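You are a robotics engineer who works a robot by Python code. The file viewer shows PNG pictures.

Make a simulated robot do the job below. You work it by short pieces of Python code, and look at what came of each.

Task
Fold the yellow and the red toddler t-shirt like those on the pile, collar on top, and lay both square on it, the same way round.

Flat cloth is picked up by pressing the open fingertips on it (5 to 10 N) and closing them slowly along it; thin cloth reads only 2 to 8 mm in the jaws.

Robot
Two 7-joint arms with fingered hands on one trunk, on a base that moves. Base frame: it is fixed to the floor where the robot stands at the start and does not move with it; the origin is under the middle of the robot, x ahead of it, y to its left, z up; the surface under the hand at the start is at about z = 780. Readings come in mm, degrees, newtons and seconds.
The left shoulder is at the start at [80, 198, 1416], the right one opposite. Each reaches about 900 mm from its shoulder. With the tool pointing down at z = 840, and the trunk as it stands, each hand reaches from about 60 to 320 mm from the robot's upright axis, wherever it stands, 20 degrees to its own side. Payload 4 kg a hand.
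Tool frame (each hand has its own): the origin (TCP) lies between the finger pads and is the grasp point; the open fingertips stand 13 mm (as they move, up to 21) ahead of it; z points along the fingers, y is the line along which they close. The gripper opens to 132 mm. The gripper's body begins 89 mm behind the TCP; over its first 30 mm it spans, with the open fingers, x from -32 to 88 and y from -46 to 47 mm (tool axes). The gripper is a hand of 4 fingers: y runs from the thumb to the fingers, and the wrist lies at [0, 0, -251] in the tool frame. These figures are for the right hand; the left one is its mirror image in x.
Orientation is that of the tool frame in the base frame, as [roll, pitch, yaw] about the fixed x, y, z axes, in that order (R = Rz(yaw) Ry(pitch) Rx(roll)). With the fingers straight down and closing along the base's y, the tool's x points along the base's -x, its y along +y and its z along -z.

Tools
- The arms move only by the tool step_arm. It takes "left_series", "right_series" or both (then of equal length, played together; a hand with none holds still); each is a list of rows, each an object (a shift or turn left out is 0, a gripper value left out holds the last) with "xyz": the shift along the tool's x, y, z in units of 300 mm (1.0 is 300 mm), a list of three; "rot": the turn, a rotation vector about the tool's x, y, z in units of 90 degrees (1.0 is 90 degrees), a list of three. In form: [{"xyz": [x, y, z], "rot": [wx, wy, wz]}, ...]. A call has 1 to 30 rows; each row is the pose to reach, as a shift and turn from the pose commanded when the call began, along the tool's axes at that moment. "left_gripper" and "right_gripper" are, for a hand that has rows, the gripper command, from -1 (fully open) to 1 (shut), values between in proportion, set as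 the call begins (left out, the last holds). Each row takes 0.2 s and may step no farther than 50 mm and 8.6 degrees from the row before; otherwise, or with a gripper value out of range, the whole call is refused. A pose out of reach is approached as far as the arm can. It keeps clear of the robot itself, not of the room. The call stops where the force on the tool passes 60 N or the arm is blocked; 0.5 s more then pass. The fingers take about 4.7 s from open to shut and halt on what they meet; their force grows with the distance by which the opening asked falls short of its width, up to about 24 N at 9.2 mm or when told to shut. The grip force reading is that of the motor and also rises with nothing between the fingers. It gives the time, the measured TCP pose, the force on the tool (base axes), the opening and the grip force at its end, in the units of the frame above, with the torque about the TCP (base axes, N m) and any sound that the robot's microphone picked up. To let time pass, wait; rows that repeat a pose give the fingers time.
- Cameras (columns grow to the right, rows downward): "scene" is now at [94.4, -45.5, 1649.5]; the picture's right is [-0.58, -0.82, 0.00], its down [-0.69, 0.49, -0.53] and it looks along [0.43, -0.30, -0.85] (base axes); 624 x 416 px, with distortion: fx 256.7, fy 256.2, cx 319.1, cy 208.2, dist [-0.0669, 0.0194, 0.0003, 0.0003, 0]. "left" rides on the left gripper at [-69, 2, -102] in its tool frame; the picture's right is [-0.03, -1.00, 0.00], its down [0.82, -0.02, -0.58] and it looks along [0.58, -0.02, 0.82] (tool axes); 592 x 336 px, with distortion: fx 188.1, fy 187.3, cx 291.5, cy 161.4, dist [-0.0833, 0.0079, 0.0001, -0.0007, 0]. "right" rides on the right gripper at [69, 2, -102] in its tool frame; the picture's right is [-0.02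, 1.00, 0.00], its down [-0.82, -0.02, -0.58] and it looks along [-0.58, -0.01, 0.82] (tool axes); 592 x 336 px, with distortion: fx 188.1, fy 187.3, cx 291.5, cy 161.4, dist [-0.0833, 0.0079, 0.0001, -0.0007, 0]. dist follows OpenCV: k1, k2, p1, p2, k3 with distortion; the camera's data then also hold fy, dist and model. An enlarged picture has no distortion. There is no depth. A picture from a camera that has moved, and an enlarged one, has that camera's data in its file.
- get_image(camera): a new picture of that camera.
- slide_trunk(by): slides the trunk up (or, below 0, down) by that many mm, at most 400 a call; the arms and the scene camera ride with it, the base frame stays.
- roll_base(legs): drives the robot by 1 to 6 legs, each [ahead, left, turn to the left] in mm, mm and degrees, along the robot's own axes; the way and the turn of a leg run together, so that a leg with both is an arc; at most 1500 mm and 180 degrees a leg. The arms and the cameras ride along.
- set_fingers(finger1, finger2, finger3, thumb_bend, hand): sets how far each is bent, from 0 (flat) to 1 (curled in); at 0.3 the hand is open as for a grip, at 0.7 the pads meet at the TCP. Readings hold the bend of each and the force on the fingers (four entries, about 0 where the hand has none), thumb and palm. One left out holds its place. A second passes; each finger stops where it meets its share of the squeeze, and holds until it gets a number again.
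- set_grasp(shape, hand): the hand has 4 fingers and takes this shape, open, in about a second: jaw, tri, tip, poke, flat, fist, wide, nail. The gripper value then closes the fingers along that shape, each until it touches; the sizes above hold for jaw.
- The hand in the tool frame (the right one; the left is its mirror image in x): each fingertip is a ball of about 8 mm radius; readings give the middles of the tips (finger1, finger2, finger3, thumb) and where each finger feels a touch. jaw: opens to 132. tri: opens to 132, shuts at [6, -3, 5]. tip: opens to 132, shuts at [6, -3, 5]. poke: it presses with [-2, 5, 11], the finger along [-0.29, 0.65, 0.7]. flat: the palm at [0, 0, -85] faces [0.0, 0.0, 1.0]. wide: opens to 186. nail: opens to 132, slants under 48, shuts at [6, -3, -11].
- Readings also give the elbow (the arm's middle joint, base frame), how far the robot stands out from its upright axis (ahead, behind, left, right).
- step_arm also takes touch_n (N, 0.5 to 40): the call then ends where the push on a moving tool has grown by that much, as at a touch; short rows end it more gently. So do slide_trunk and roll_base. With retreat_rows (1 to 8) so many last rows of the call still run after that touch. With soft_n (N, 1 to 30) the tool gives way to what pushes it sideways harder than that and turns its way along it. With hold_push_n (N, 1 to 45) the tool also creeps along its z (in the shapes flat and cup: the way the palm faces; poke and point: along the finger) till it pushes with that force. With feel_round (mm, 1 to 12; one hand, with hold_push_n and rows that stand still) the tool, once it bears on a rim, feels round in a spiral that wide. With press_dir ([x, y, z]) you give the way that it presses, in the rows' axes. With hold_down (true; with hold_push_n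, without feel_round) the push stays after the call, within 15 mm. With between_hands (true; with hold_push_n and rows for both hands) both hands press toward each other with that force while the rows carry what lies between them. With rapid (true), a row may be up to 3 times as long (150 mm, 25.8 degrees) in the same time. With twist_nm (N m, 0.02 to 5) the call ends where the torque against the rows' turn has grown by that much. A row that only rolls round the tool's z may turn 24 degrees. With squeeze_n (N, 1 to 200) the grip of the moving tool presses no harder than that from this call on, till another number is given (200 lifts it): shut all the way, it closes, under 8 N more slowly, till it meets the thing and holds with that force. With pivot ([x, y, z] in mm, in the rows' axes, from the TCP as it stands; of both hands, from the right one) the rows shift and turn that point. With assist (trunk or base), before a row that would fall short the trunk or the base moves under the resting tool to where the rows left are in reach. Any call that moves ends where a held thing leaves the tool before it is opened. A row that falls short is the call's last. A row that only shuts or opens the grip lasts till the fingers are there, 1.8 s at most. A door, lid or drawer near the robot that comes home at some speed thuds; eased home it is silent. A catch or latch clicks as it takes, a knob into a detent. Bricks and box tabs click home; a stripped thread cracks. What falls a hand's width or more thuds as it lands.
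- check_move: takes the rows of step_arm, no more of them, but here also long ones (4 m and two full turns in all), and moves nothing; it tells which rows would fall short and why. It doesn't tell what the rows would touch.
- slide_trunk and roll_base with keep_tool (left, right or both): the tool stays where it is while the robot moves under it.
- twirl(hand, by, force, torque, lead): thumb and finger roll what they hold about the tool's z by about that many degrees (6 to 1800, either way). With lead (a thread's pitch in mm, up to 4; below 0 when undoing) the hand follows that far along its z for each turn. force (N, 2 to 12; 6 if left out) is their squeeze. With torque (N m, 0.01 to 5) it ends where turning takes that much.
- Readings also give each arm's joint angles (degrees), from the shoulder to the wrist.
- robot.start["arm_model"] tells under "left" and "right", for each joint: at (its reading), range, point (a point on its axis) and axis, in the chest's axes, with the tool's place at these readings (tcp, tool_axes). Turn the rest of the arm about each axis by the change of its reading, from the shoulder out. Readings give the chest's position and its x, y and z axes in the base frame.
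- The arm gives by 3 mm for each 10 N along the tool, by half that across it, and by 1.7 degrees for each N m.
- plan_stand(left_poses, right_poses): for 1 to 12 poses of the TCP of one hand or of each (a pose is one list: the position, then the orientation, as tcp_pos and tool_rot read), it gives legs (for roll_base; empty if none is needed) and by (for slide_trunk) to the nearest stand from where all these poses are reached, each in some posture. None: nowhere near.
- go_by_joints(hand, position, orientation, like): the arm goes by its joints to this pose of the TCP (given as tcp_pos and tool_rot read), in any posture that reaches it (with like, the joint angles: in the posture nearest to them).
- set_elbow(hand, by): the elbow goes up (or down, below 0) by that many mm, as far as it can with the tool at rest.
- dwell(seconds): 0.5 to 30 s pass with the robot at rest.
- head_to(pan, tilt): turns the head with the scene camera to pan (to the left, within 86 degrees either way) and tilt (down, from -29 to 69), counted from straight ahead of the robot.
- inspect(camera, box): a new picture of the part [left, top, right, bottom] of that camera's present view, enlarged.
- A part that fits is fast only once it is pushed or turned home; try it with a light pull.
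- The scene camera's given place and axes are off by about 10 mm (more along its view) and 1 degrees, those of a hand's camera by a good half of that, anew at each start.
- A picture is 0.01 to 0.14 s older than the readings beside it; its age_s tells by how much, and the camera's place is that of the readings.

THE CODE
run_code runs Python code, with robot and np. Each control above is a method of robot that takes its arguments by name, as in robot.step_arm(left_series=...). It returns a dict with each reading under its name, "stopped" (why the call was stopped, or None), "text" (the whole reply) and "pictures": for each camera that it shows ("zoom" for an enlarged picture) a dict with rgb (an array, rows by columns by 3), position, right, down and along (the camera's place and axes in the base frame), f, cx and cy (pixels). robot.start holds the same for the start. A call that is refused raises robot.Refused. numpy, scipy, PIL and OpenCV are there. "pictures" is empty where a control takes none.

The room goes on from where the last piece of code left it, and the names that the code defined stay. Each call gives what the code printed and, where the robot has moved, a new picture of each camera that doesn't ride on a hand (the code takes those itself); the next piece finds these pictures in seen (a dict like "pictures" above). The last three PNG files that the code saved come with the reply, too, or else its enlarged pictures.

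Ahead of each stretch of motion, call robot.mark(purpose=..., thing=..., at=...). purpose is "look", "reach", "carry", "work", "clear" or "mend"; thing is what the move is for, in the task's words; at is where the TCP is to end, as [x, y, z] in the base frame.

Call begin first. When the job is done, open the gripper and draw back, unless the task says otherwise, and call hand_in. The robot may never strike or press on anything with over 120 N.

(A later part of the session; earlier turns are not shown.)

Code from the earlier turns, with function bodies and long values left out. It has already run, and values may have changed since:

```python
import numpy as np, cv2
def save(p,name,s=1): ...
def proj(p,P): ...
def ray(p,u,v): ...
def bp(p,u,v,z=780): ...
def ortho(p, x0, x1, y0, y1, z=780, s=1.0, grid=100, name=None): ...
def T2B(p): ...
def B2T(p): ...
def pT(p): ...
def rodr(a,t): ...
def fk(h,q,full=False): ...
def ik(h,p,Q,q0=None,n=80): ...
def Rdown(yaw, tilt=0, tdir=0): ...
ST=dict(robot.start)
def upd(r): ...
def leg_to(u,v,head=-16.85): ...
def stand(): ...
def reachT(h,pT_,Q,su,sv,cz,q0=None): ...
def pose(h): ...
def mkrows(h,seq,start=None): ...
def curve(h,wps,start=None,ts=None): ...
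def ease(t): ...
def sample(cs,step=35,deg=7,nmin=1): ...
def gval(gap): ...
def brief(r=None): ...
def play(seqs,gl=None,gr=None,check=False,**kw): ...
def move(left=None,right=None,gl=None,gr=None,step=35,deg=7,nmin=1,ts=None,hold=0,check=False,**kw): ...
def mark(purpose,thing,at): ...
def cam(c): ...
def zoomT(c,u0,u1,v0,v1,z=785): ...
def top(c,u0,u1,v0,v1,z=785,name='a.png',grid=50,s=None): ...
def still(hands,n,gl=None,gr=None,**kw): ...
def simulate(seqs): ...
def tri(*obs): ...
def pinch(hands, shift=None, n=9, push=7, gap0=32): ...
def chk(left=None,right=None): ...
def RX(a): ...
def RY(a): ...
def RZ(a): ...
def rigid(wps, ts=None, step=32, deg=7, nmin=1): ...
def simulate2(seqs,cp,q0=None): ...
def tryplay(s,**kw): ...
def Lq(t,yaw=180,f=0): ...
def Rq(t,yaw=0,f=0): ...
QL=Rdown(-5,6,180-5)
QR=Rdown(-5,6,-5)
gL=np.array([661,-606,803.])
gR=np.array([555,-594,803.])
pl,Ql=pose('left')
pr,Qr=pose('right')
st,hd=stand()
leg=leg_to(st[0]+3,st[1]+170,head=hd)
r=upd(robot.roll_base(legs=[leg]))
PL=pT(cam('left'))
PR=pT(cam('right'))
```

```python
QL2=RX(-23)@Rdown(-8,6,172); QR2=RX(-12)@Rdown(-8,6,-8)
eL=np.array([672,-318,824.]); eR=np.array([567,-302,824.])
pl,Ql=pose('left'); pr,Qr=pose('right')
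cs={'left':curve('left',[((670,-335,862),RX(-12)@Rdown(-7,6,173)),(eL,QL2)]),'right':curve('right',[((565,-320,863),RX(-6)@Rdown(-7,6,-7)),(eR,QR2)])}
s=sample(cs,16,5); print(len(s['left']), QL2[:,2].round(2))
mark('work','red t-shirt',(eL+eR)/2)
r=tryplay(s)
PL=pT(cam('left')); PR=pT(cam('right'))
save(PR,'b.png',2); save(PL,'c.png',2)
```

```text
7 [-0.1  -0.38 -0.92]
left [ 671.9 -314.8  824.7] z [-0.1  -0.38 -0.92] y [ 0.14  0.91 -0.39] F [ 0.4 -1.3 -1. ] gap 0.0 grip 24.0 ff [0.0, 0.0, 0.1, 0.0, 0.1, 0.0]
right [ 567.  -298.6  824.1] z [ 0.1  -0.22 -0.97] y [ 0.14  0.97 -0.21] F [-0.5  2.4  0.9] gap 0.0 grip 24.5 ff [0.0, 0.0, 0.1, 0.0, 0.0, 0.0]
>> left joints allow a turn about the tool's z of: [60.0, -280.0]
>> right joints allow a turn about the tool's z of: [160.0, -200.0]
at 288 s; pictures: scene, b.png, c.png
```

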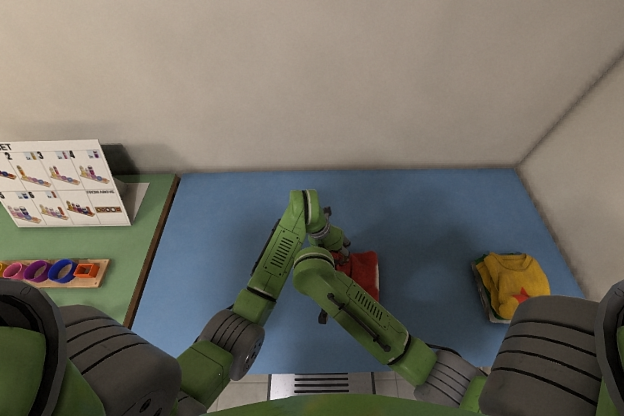

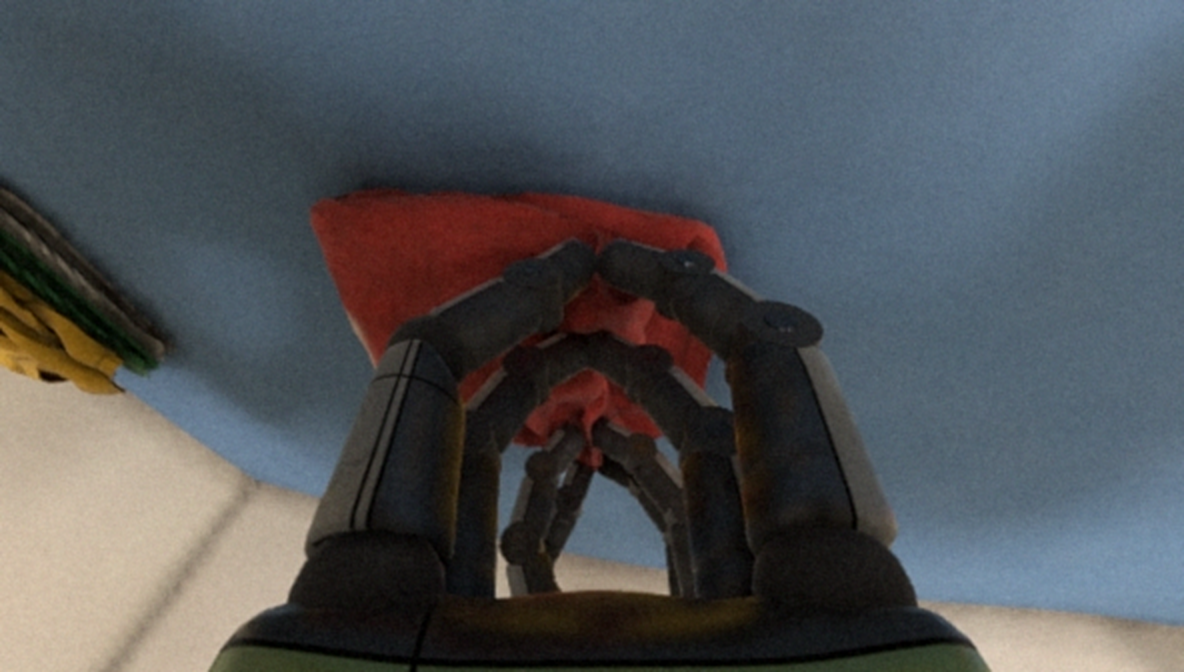

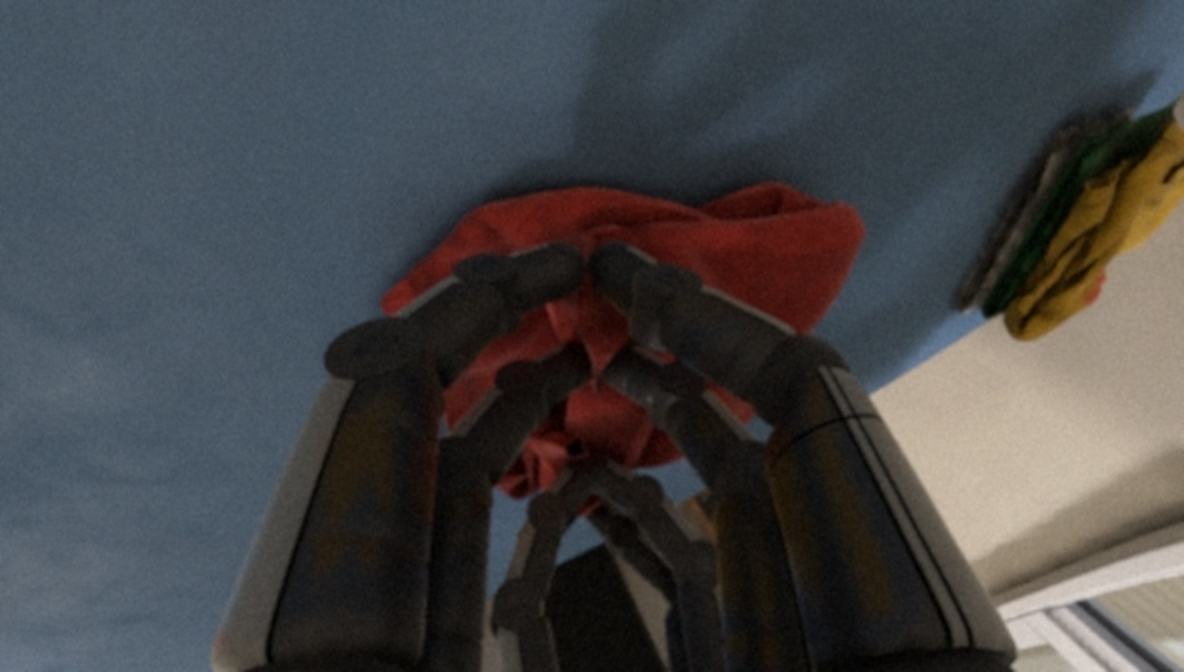

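```python
Z=top('scene',480,760,-540,-200,z=800,name='a.png',grid=20)
for n,P,pts in [('L',PL,[(860,212),(752,420),(385,303),(485,207)]),('R',PR,[(312,207),(712,228)])]:
    for x,y in pts: print(n,x,y,bp(P,x/2,y/2,790).round(),bp(P,x/2,y/2,805).round())
```

```text
L 860 212 [ 645. -503.  790.] [ 657. -477.  805.]
L 752 420 [ 463. -463.  790.] [ 498. -441.  805.]
L 385 303 [ 679. -254.  790.] [ 687. -258.  805.]
L 485 207 [ 702. -297.  790.] [ 707. -296.  805.]
R 312 207 [ 534. -424.  790.] [ 529. -405.  805.]
R 712 228 [ 555. -257.  790.] [ 547. -258.  805.]
at 288 s; pictures: a.png
```

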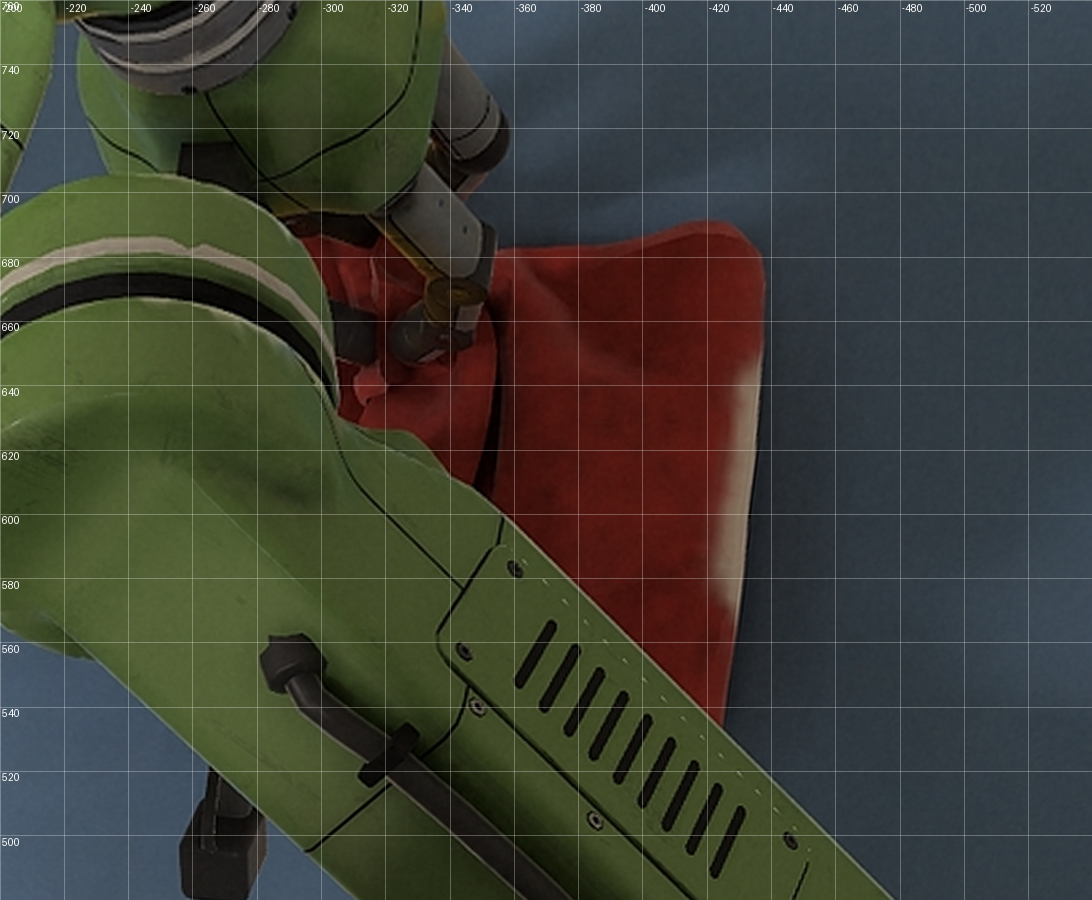

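```python
pl,Ql=pose('left'); pr,Qr=pose('right')
mark('clear','red t-shirt',(pl+pr)/2+[2,14,56])
r=move(left=[(pl+[2,14,7],None)],right=[(pr+[2,14,7],None)],gl=36,gr=36,nmin=7)
save(cam('right'),'b.png',2); save(cam('left'),'c.png',2)
Z=top('scene',480,760,-540,-200,z=800,name='a.png',grid=20)
```

```text
left [ 674. -301.  831.] z [-0.1  -0.38 -0.92] y [ 0.14  0.91 -0.39] F [-0.2 -0.6 -0.6] gap 25.8 grip 1.2 ff [0.0, 0.0, 0.1, 0.0, 0.0, 0.0]
right [ 569.  -284.3  830.9] z [ 0.1  -0.22 -0.97] y [ 0.13  0.97 -0.21] F [ 0.5 -0.5 -0.2] gap 27.8 grip 1.7 ff [0.1, 0.0, 0.1, 0.0, 0.1, 0.0]
>> left joints allow a turn about the tool's z of: [50.0, -290.0]
>> right joints allow a turn about the tool's z of: [160.0, -200.0]
at 290 s; pictures: scene, b.png, c.png, a.png
```

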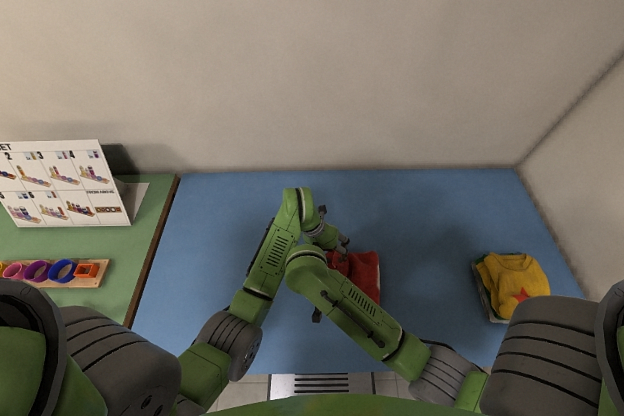

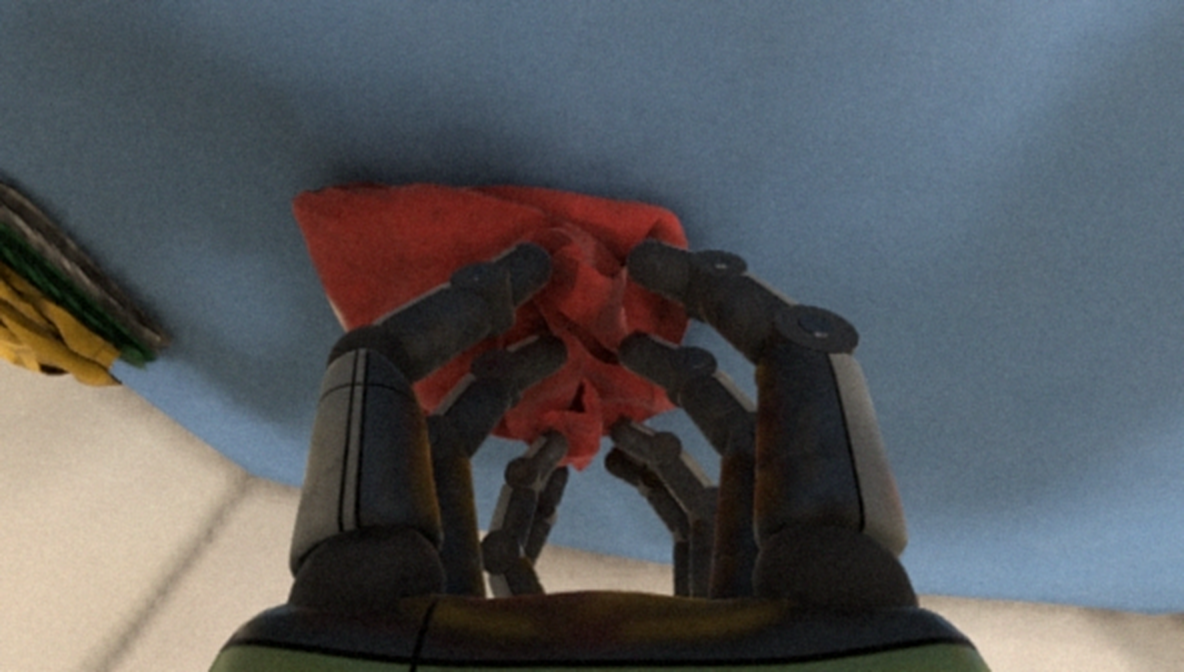

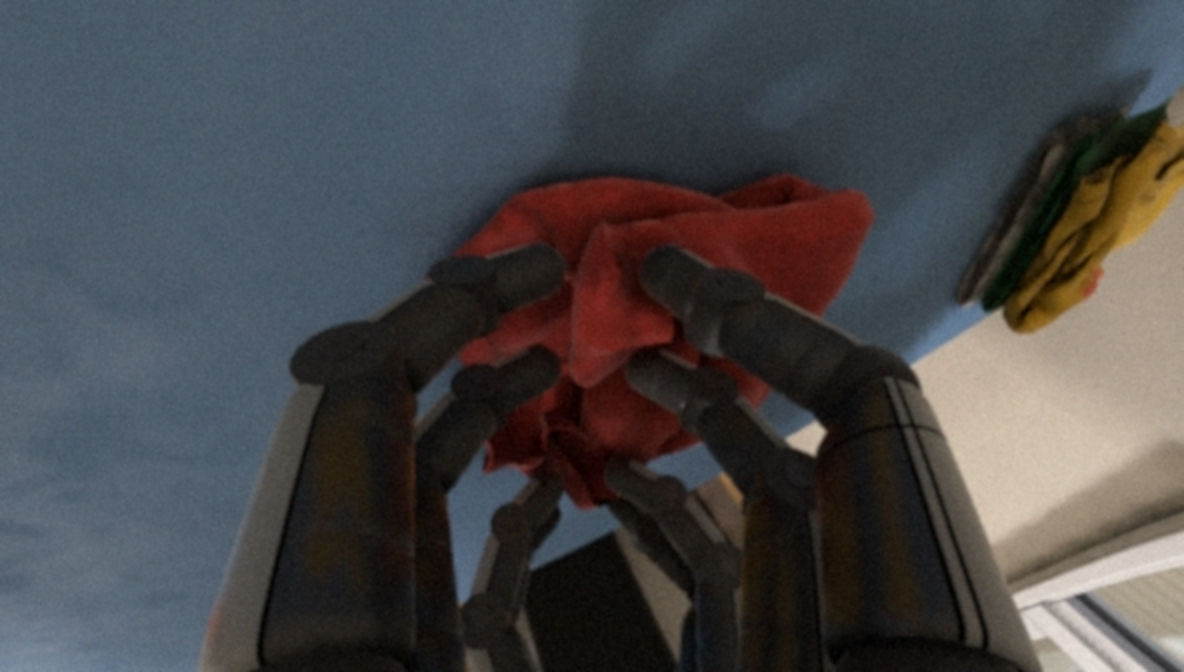

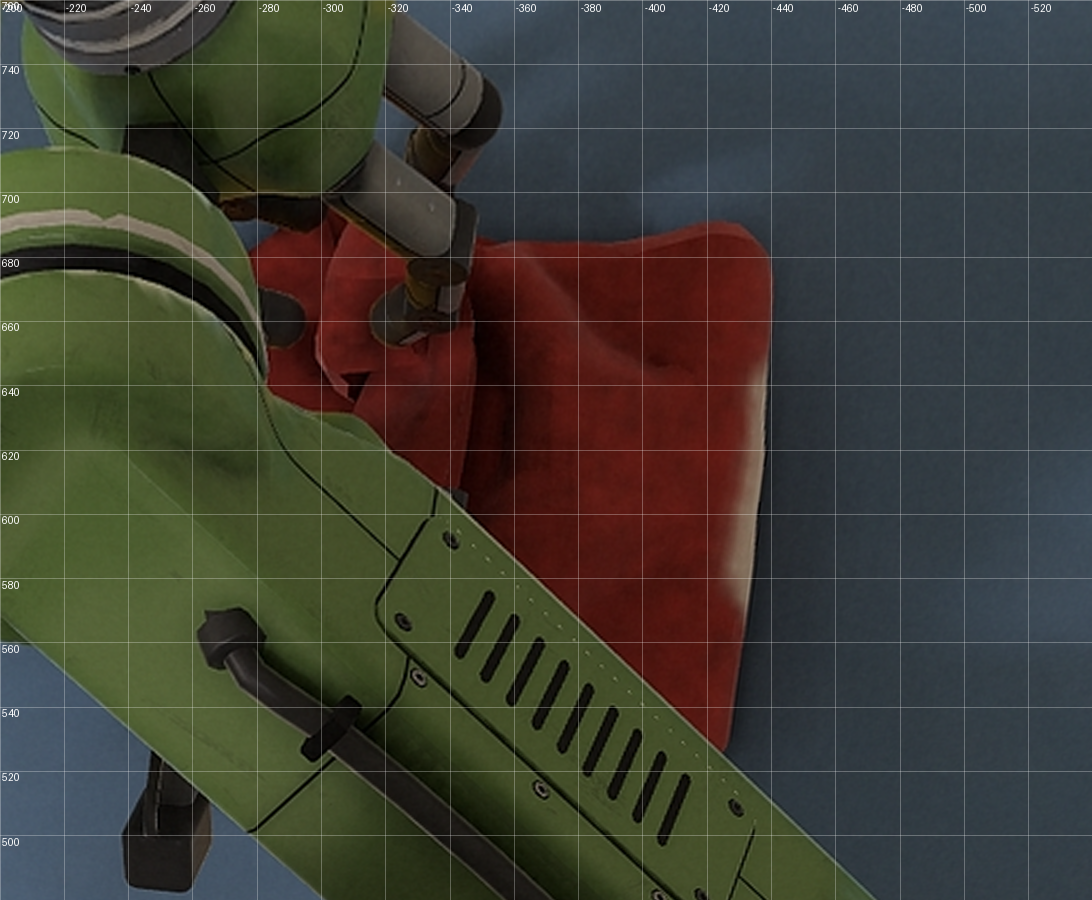

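```python
pl,Ql=pose('left'); pr,Qr=pose('right')
cs={'left':curve('left',[(pl+[4,28,0],None),(pl+[6,40,12],None),(pl+[5,32,52],None)]),'right':curve('right',[(pr+[4,26,-2],None),(pr+[6,38,10],None),(pr+[5,30,52],None)])}
s=sample(cs,12,5); print(len(s['left']))
r=tryplay(s,gl=36,gr=36)
save(cam('right'),'b.png',2); save(cam('left'),'c.png',2)
Z=top('scene',480,760,-540,-200,z=800,name='a.png',grid=20)
```

```text
11
STOPPED: stopped in row 7 (left hand): the arm was blocked (forearm on the other arm); the commanded pose is now the measured one
left [ 679.2 -262.9  833.7] z [-0.1  -0.38 -0.92] y [ 0.13  0.91 -0.39] F [-0.8  1.  -0.4] gap 34.8 grip 0.0 ff [0.0, 0.1, 0.1, 0.0, 0.0, 0.1]
right [ 574.  -254.4  832.2] z [ 0.1  -0.23 -0.97] y [ 0.14  0.97 -0.21] F [-0.6  0.9 -1.6] gap 24.4 grip 0.3 ff [0.1, 0.0, 0.0, 0.0, 0.1, 0.0]
>> left joints allow a turn about the tool's z of: [20.0, -290.0]
>> right joints allow a turn about the tool's z of: [160.0, -210.0]
>> the left forearm leant on something, up to 63 N
>> hardest press of base, trunk or arm so far: 61 N
>> stops so far: 1
>> stopped in row 7 (left hand): the arm was blocked (forearm on the other arm); the commanded pose is now the measured one
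at 292 s; hardest press of base, trunk or arm so far: 61 N; pictures: scene, b.png, c.png, a.png
```

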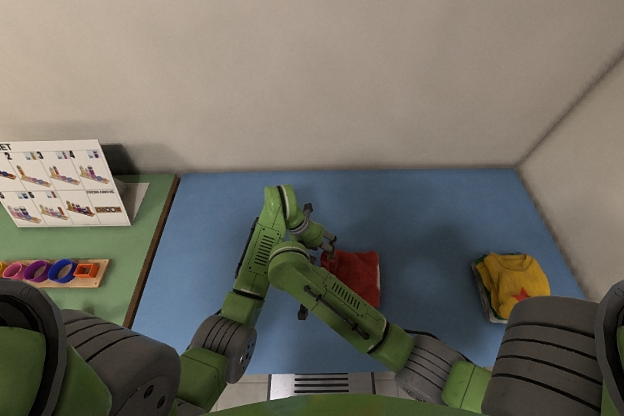

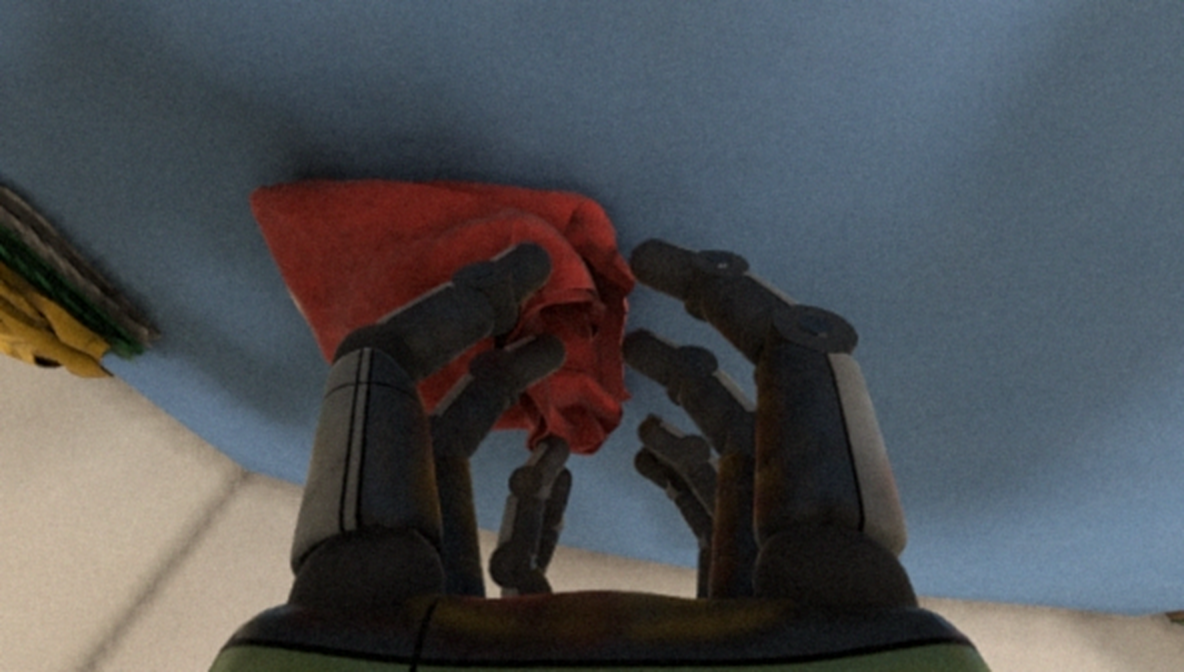

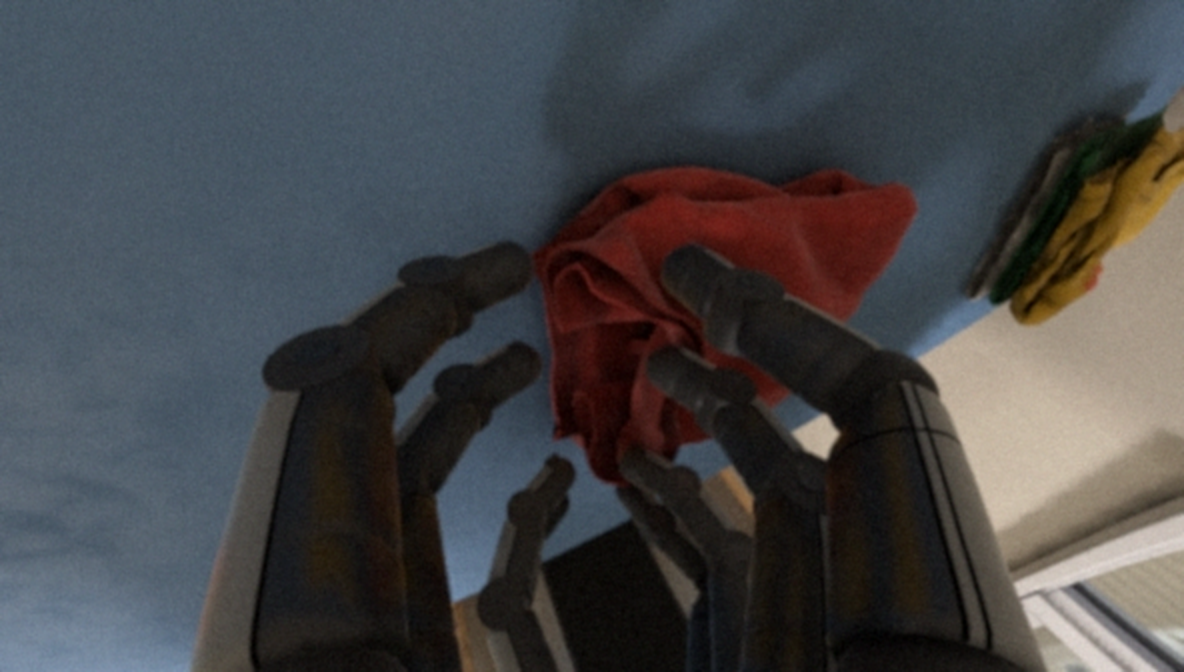

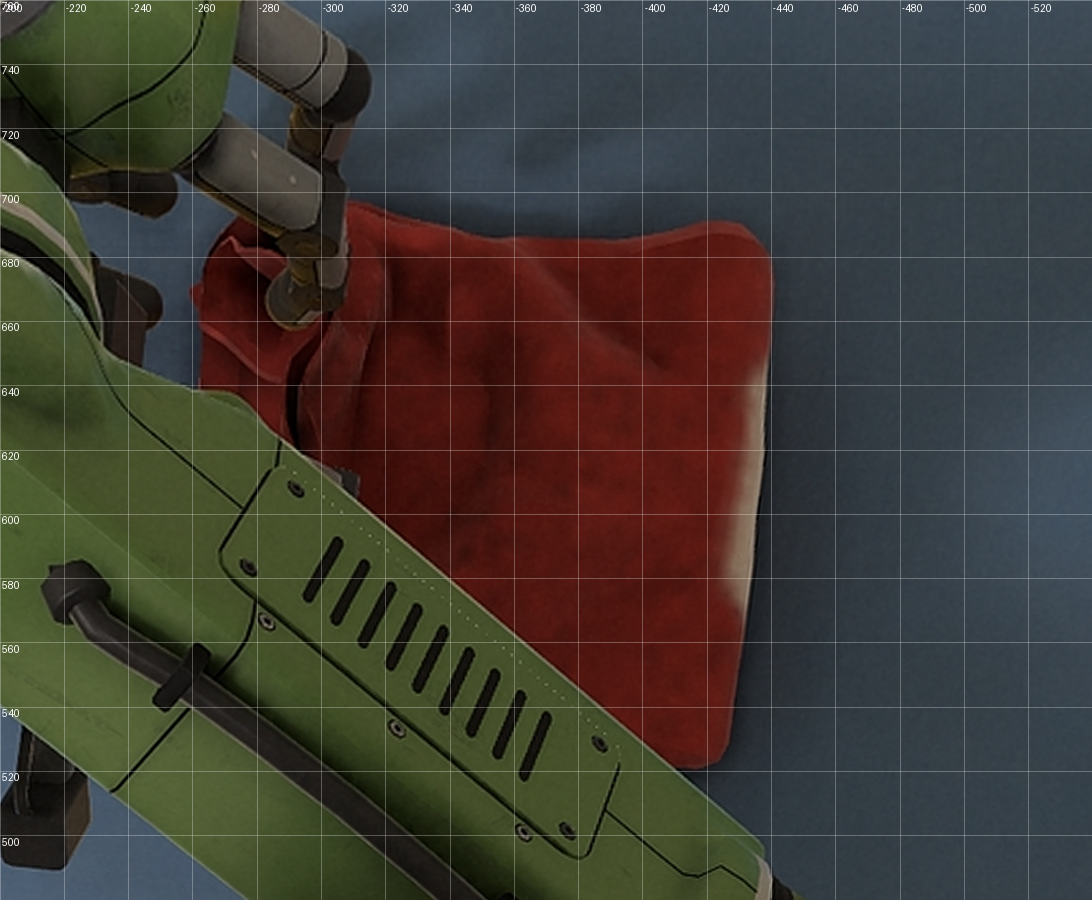

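```python
save(cam('scene'),'a.png',2)
Z=robot.inspect(camera='scene',box=[190,160,430,400])['pictures']['zoom']; save(Z,'b.png',1)
```

```text
at 292 s; hardest press of base, trunk or arm so far: 61 N; pictures: a.png, b.png
```

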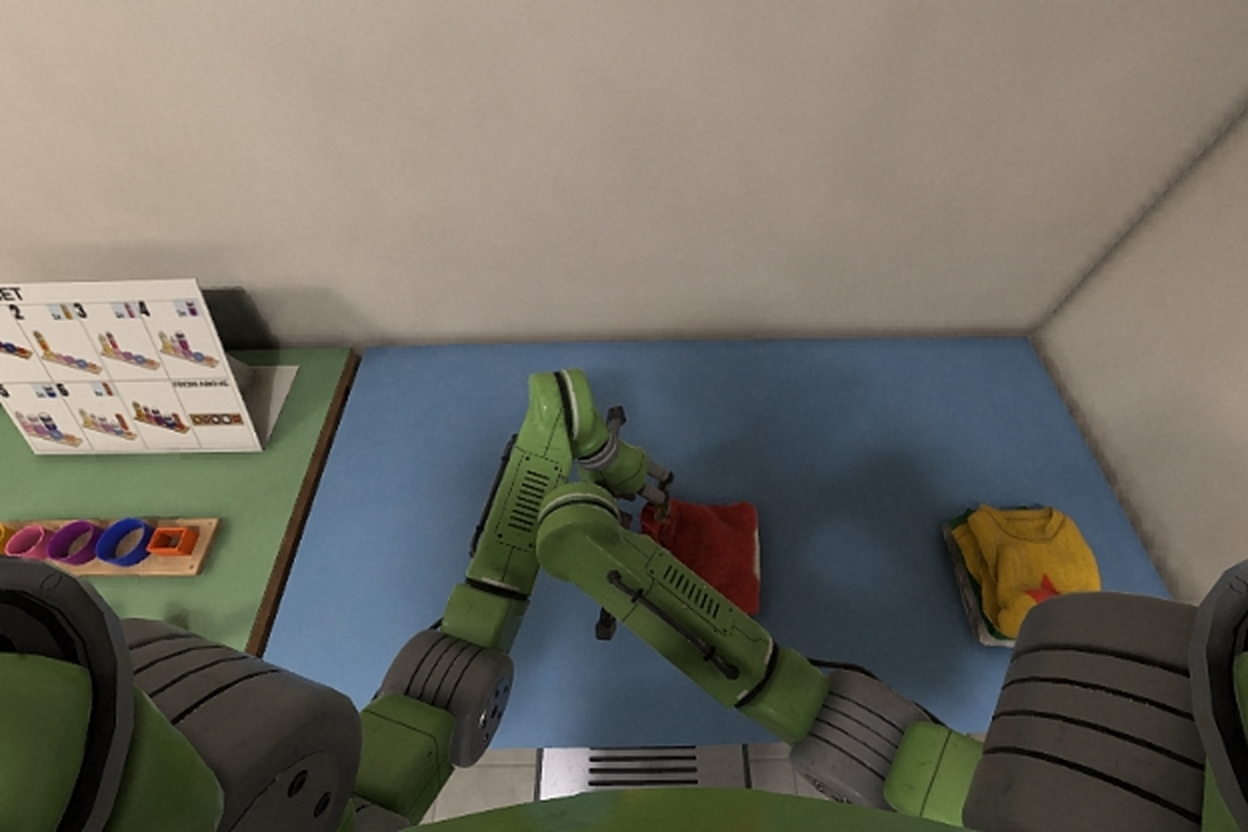

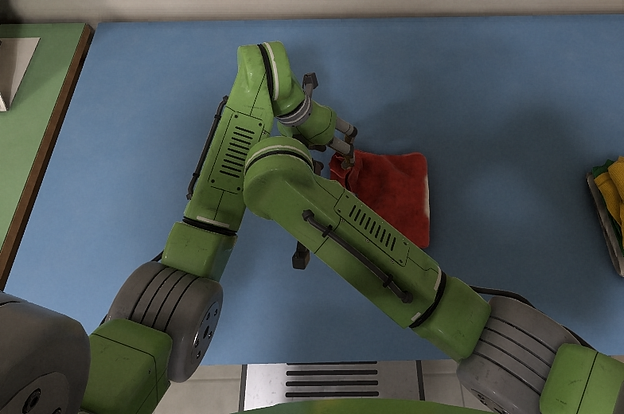

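```python
def segd(a0,a1,b0,b1,n=25):
    t=np.linspace(0,1,n)[:,None]; A=a0+(a1-a0)*t; B=b0+(b1-b0)*t
    return np.linalg.norm(A[:,None]-B[None],axis=2).min()
def gapq(ql,qr):
    pl,_,L,_=fk('left',ql,True); pr,Qr_,R,_=fk('right',qr,True); Ql_=fk('left',ql)[1]
    Ls=[(L[3],L[4]),(L[4],L[5]),(L[5],L[6]),(L[6],pl-100*Ql_[:,2])]; Rs=[(R[3],R[4]),(R[4],R[5]),(R[5],R[6]),(R[6],pr-100*Qr_[:,2])]
    D=np.array([[segd(*a,*b) for b in Rs] for a in Ls]); 
    return D[:2].min(), D[2:].min()
def gaps(s,cp=None,q0=None,show=True):
    cp=B2T(ST['chest position']) if cp is None else cp
    q={h:np.array(ST[h+'_joint angles'] if q0 is None else q0[h]) for h in('left','right')}
    out=[]
    for i in range(len(s['left'])):
        e={}
        for h in q: q[h],e[h]=ik(h,s[h][i][0]-cp,s[h][i][1],q[h])
        out.append(gapq(q['left'],q['right'])+(max(e.values()),))
    if show: print('forearm',[int(o[0]) for o in out]); print('wrist',[int(o[1]) for o in out]); print('ikerr',round(max(o[2] for o in out),1), q['left'].round(), q['right'].round())
    return q
print('now',gapq(ST['left_joint angles'],ST['right_joint angles']))
pl,Ql=pose('left'); pr,Qr=pose('right')
QL=Rdown(-7,5,173); QR=Rdown(-7,5,-7)
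hL=np.array([666,-412,868.]); hR=np.array([549,-400,868.])
cs={'left':curve('left',[(pl+[0,2,22],Ql),(pl+[-2,-10,46],RX(3)@Ql),(hL,QL)],ts=[.18,.36,1]),
    'right':curve('right',[(pr+[-2,0,22],RX(5)@Qr),(pr+[-6,-18,46],RX(10)@Qr),(hR,QR)],ts=[.18,.36,1])}
s=sample(cs,26,5); print(len(s['left']))
gaps(s); chk(left=s['left'],right=s['right'])
```

```text
now (np.float64(80.76003790742853), np.float64(125.4787495857579))
11
forearm [88, 96, 105, 118, 120, 117, 114, 111, 107, 105, 103]
wrist [125, 127, 129, 131, 132, 132, 132, 132, 133, 134, 135]
ikerr 0.3 [ -47.    8.   49.   47.  131.  137. -101.] [ -18.  -57.   54.  114.   47. -133.  -17.]
every row is in reach
at 292 s; hardest press of base, trunk or arm so far: 61 N; pictures: scene
```

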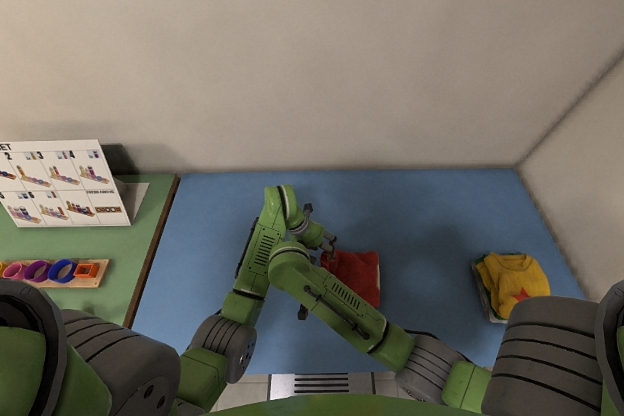

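```python
QL=Rdown(-6,6,174); QR=Rdown(-6,6,-6)
hL=np.array([668,-412,868.]); hR=np.array([548,-400,868.])
cs={'left':curve('left',[(pl+[0,2,22],Ql),(pl+[-2,-10,46],RX(3)@Ql),(hL,QL)],ts=[.18,.36,1]),
    'right':curve('right',[(pr+[-2,0,22],RX(6)@Qr),(pr+[-7,-20,46],RX(12)@Qr),(hR,QR)],ts=[.18,.36,1])}
s=sample(cs,22,4); print(len(s['left']))
gaps(s)
mark('reach','folded red t-shirt',(hL+hR)/2)
r=tryplay(s,gl=46,gr=46)
print('gap now',gapq(ST['left_joint angles'],ST['right_joint angles']),ST['left_joint angles'],ST['right_joint angles'])
PL=pT(cam('left')); PR=pT(cam('right'))
save(PR,'b.png',2); save(PL,'c.png',2)
Z=top('scene',480,760,-540,-200,z=800,name='a.png',grid=20)
```

```text
13
forearm [87, 96, 105, 115, 129, 128, 126, 123, 120, 117, 114, 111, 110]
wrist [125, 126, 128, 130, 133, 135, 135, 136, 137, 137, 138, 140, 141]
ikerr 0.4 [ -46.    9.   48.   46.  132.  138. -101.] [ -19.  -58.   52.  115.   45. -131.  -18.]
left [ 667.3 -413.7  868.9] z [-0.1   0.01 -1.  ] y [0.11 0.99 0.  ] F [-0.8 -0.8 -2. ] gap 44.7 grip 0.0 ff [0.0, 0.1, 0.0, 0.0, 0.0, 0.0]
right [ 547.8 -401.1  868.2] z [ 0.11 -0.01 -0.99] y [0.11 0.99 0.01] F [ 0.4  2.7 -0.6] gap 45.8 grip 0.1 ff [0.0, 0.0, 0.0, 0.0, 0.1, 0.0]
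>> left joints allow a turn about the tool's z of: [80.0, -290.0]
>> right joints allow a turn about the tool's z of: [190.0, -170.0]
>> the right wrist leant on something, up to 25 N
>> hardest press of base, trunk or arm so far: 61 N
>> stops so far: 1
gap now (np.float64(109.52651417031126), np.float64(140.78230139226358)) [-46.4, 7.9, 50.1, 45.8, 130.9, 138.5, -101.2] [-19.1, -59.0, 53.9, 114.8, 45.2, -131.1, -17.9]
at 295 s; hardest press of base, trunk or arm so far: 61 N; pictures: scene, b.png, c.png, a.png
```

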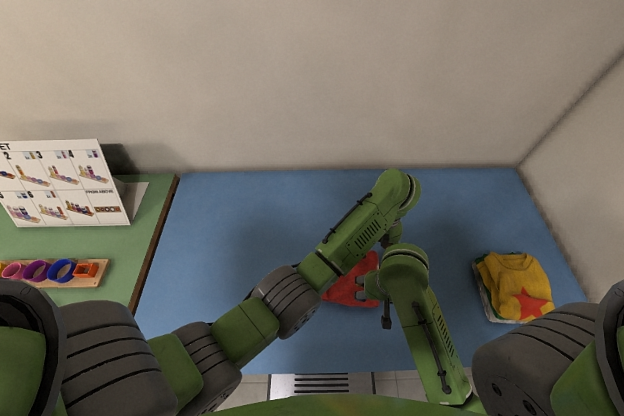

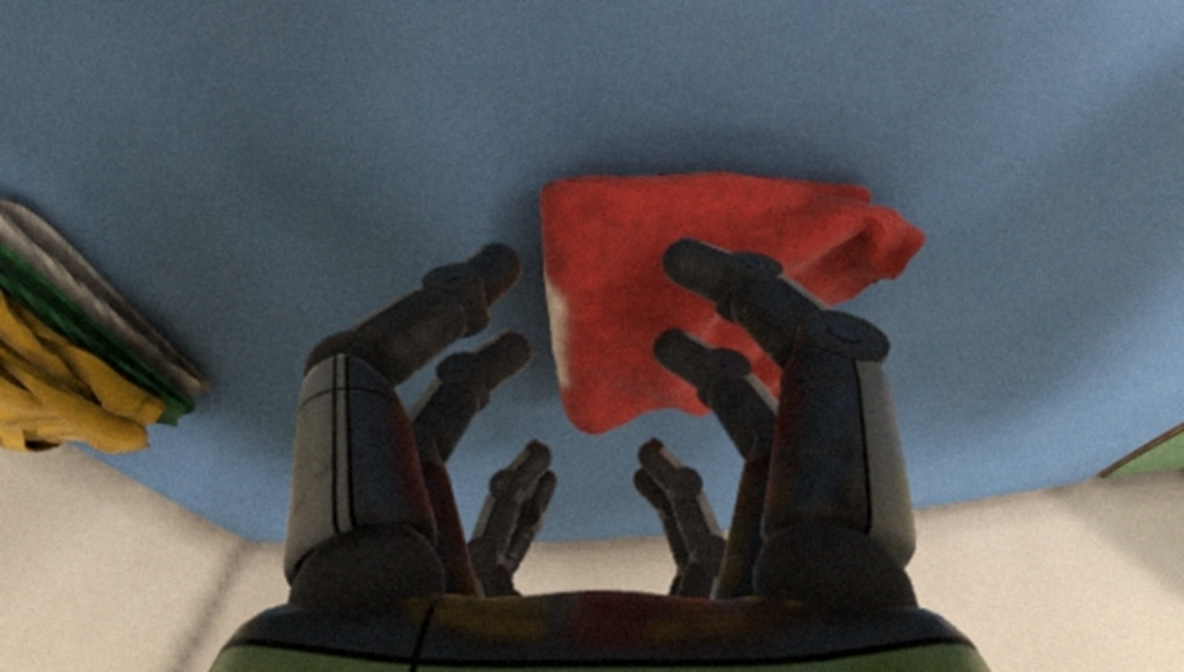

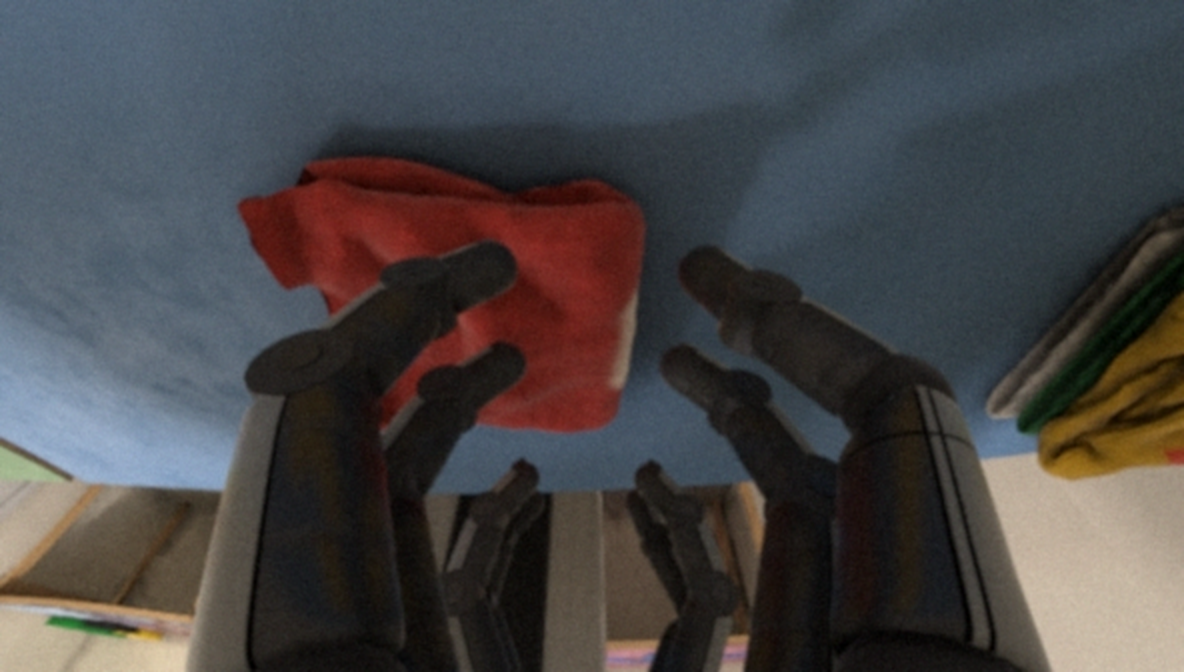

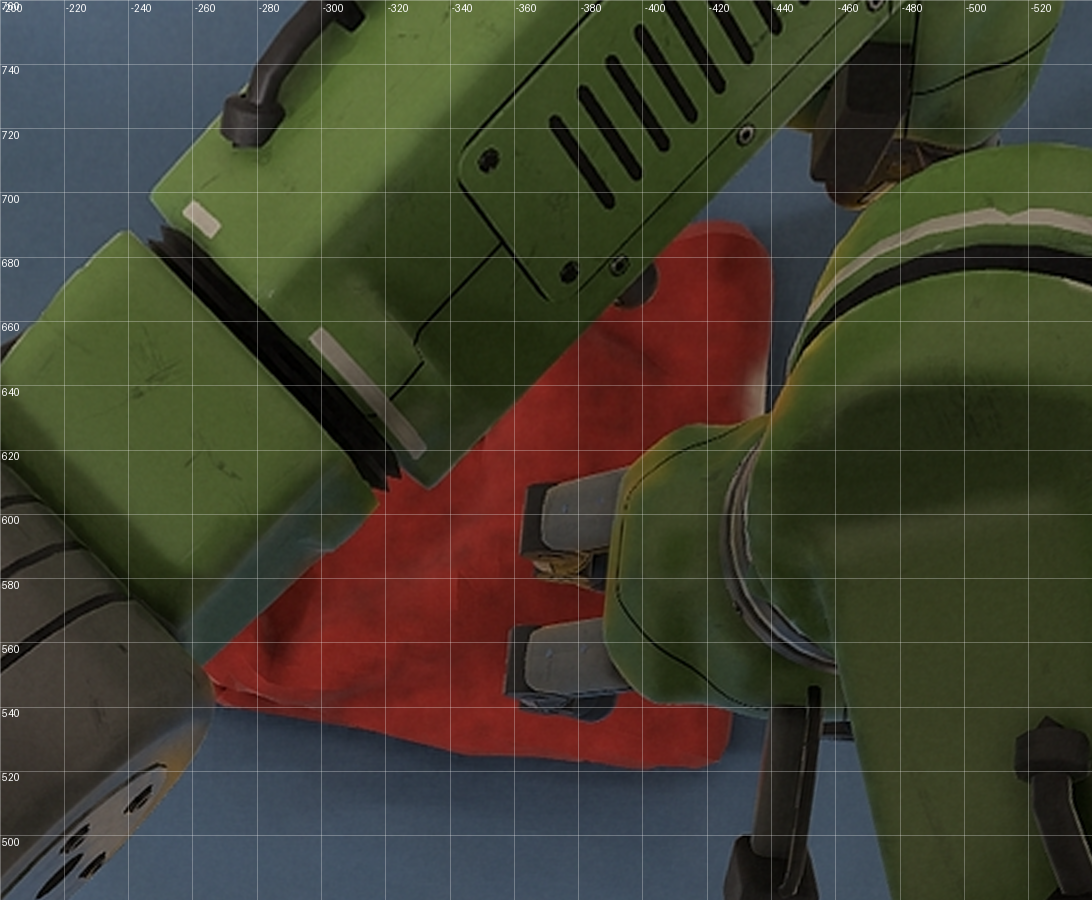

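```python
ortho(PL,490,740,-500,-180,z=805,s=3,grid=20,name='a.png')
ortho(PR,490,740,-500,-180,z=805,s=3,grid=20,name='b.png')
print('fold far corner',tri((PL,638/2,205/2),(PR,585/2,432/2)))
print('fold near corner',tri((PL,605/2,425/2),(PR,545/2,187/2)))
print('white far',tri((PL,634/2,292/2),(PR,567/2,386/2)))
print('white near',tri((PL,617/2,387/2),(PR,550/2,282/2)))
save(robot.inspect(camera='right',box=[250,60,490,230])['pictures']['zoom'],'c.png',2)
```

```text
fold far corner (array([ 779.4, -209.9,  825.2]), [8.9, 8.9])
fold near corner (array([ 621.2, -245.1,  815.2]), [2.0, 2.0])
white far (array([ 737.4, -224.7,  821. ]), [6.1, 6.1])
white near (array([ 665.6, -239.6,  817.8]), [3.3, 3.3])
at 295 s; hardest press of base, trunk or arm so far: 61 N; pictures: a.png, b.png, c.png
```

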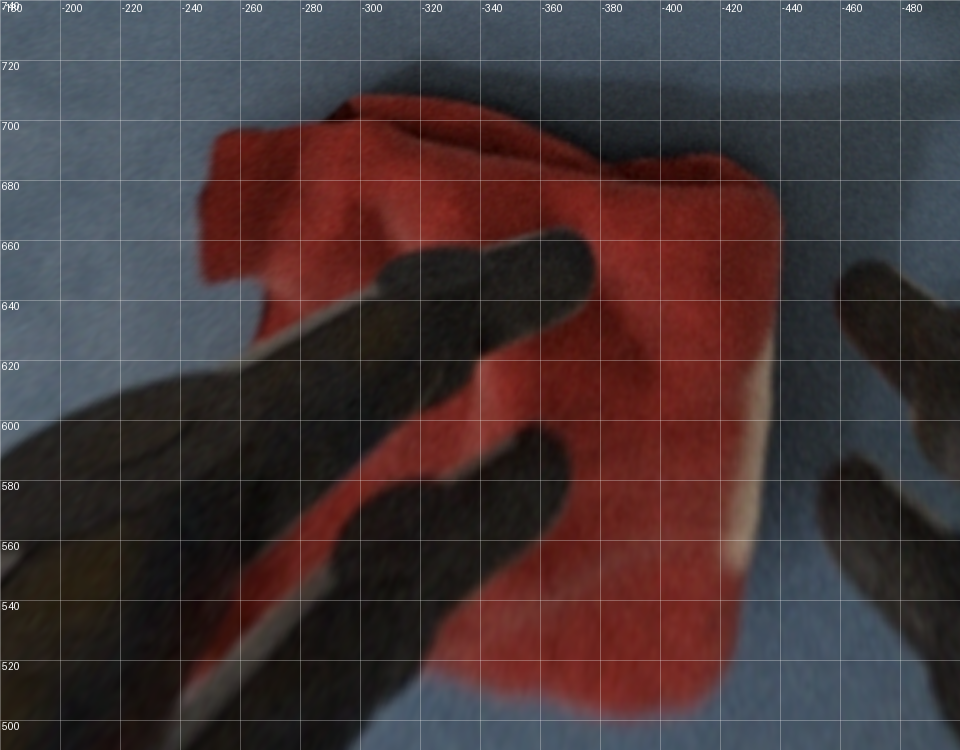

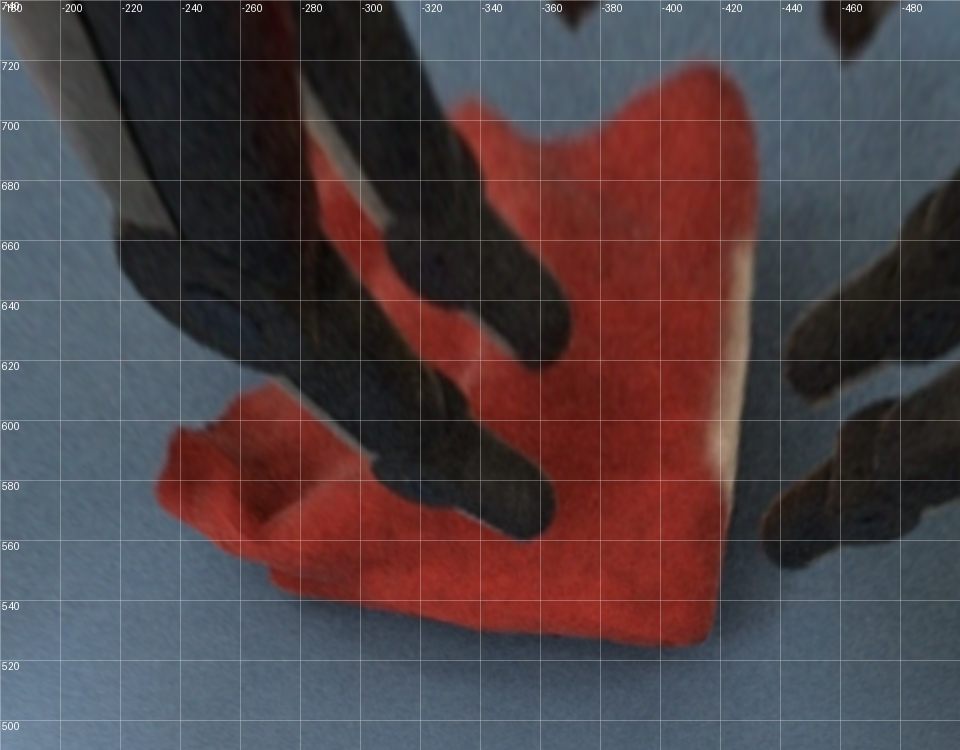

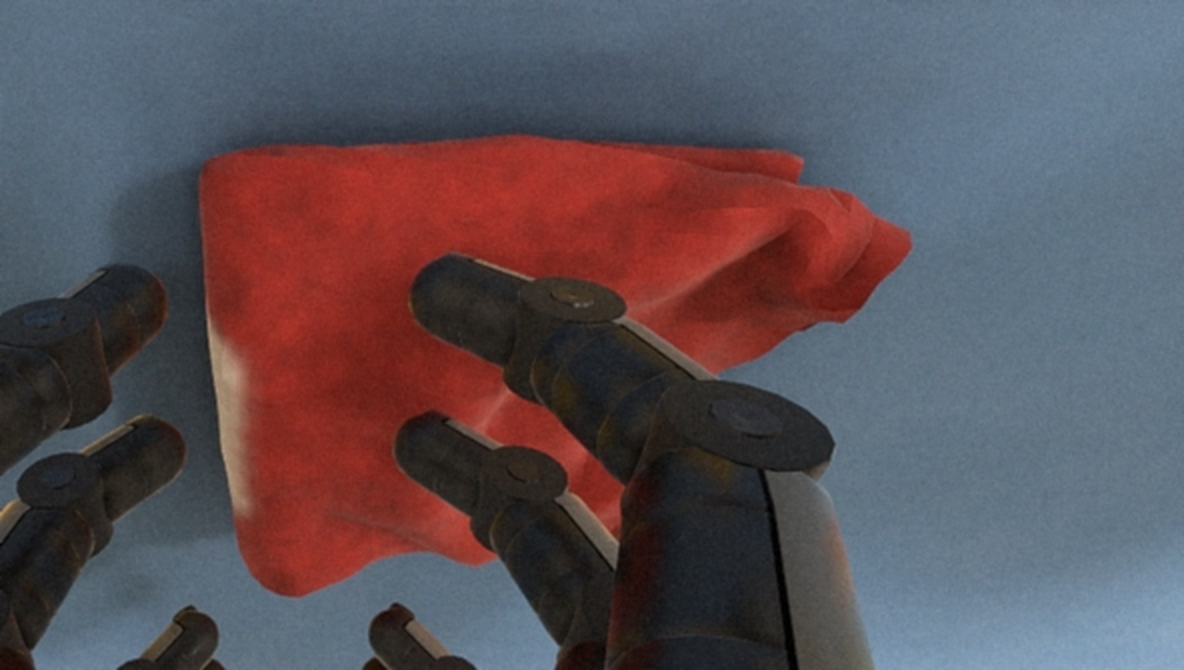

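```python
gL=np.array([665,-413,803.]); gR=np.array([547,-400,803.])
cs={'left':curve('left',[(gL,QL)]),'right':curve('right',[(gR,QR)])}
s=sample(cs,16,5); gaps(s)
s2={'left':s['left']+[(gL+[2,18,-5],QL)],'right':s['right']+[(gR+[2,18,-5],QR)]}; gaps(s2)
mark('reach','folded red t-shirt',(gL+gR)/2)
r=tryplay(s,gl=46,gr=46)
save(cam('right'),'b.png',2); save(cam('left'),'c.png',2)
```

```text
forearm [109, 109, 109, 109, 109, 109]
wrist [140, 140, 139, 139, 139, 139]
ikerr 0.4 [-47.  11.  38.  47. 140. 125. -93.] [ -19.  -53.   42.  111.   36. -117.  -26.]
forearm [109, 109, 109, 109, 109, 109, 105]
wrist [140, 140, 139, 139, 139, 139, 139]
ikerr 0.5 [-45.   8.  39.  48. 140. 125. -95.] [ -24.  -51.   43.  109.   36. -116.  -21.]
left [ 664.4 -413.2  803.6] z [-0.11  0.01 -0.99] y [ 0.11  0.99 -0.  ] F [ 1.  -0.9  2. ] gap 44.9 grip 0.1 ff [0.0, 0.1, 0.1, 0.0, 0.0, 0.0]
right [ 547.2 -400.2  803.4] z [ 0.11 -0.01 -0.99] y [ 0.1  1.  -0. ] F [-0.2  0.8  3.1] gap 45.5 grip 0.1 ff [0.0, 0.1, 0.1, 0.1, 0.0, 0.1]
>> left joints allow a turn about the tool's z of: [80.0, -270.0]
>> right joints allow a turn about the tool's z of: [200.0, -150.0]
>> hardest press of base, trunk or arm so far: 61 N
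>> stops so far: 1
at 297 s; hardest press of base, trunk or arm so far: 61 N; pictures: scene, b.png, c.png
```

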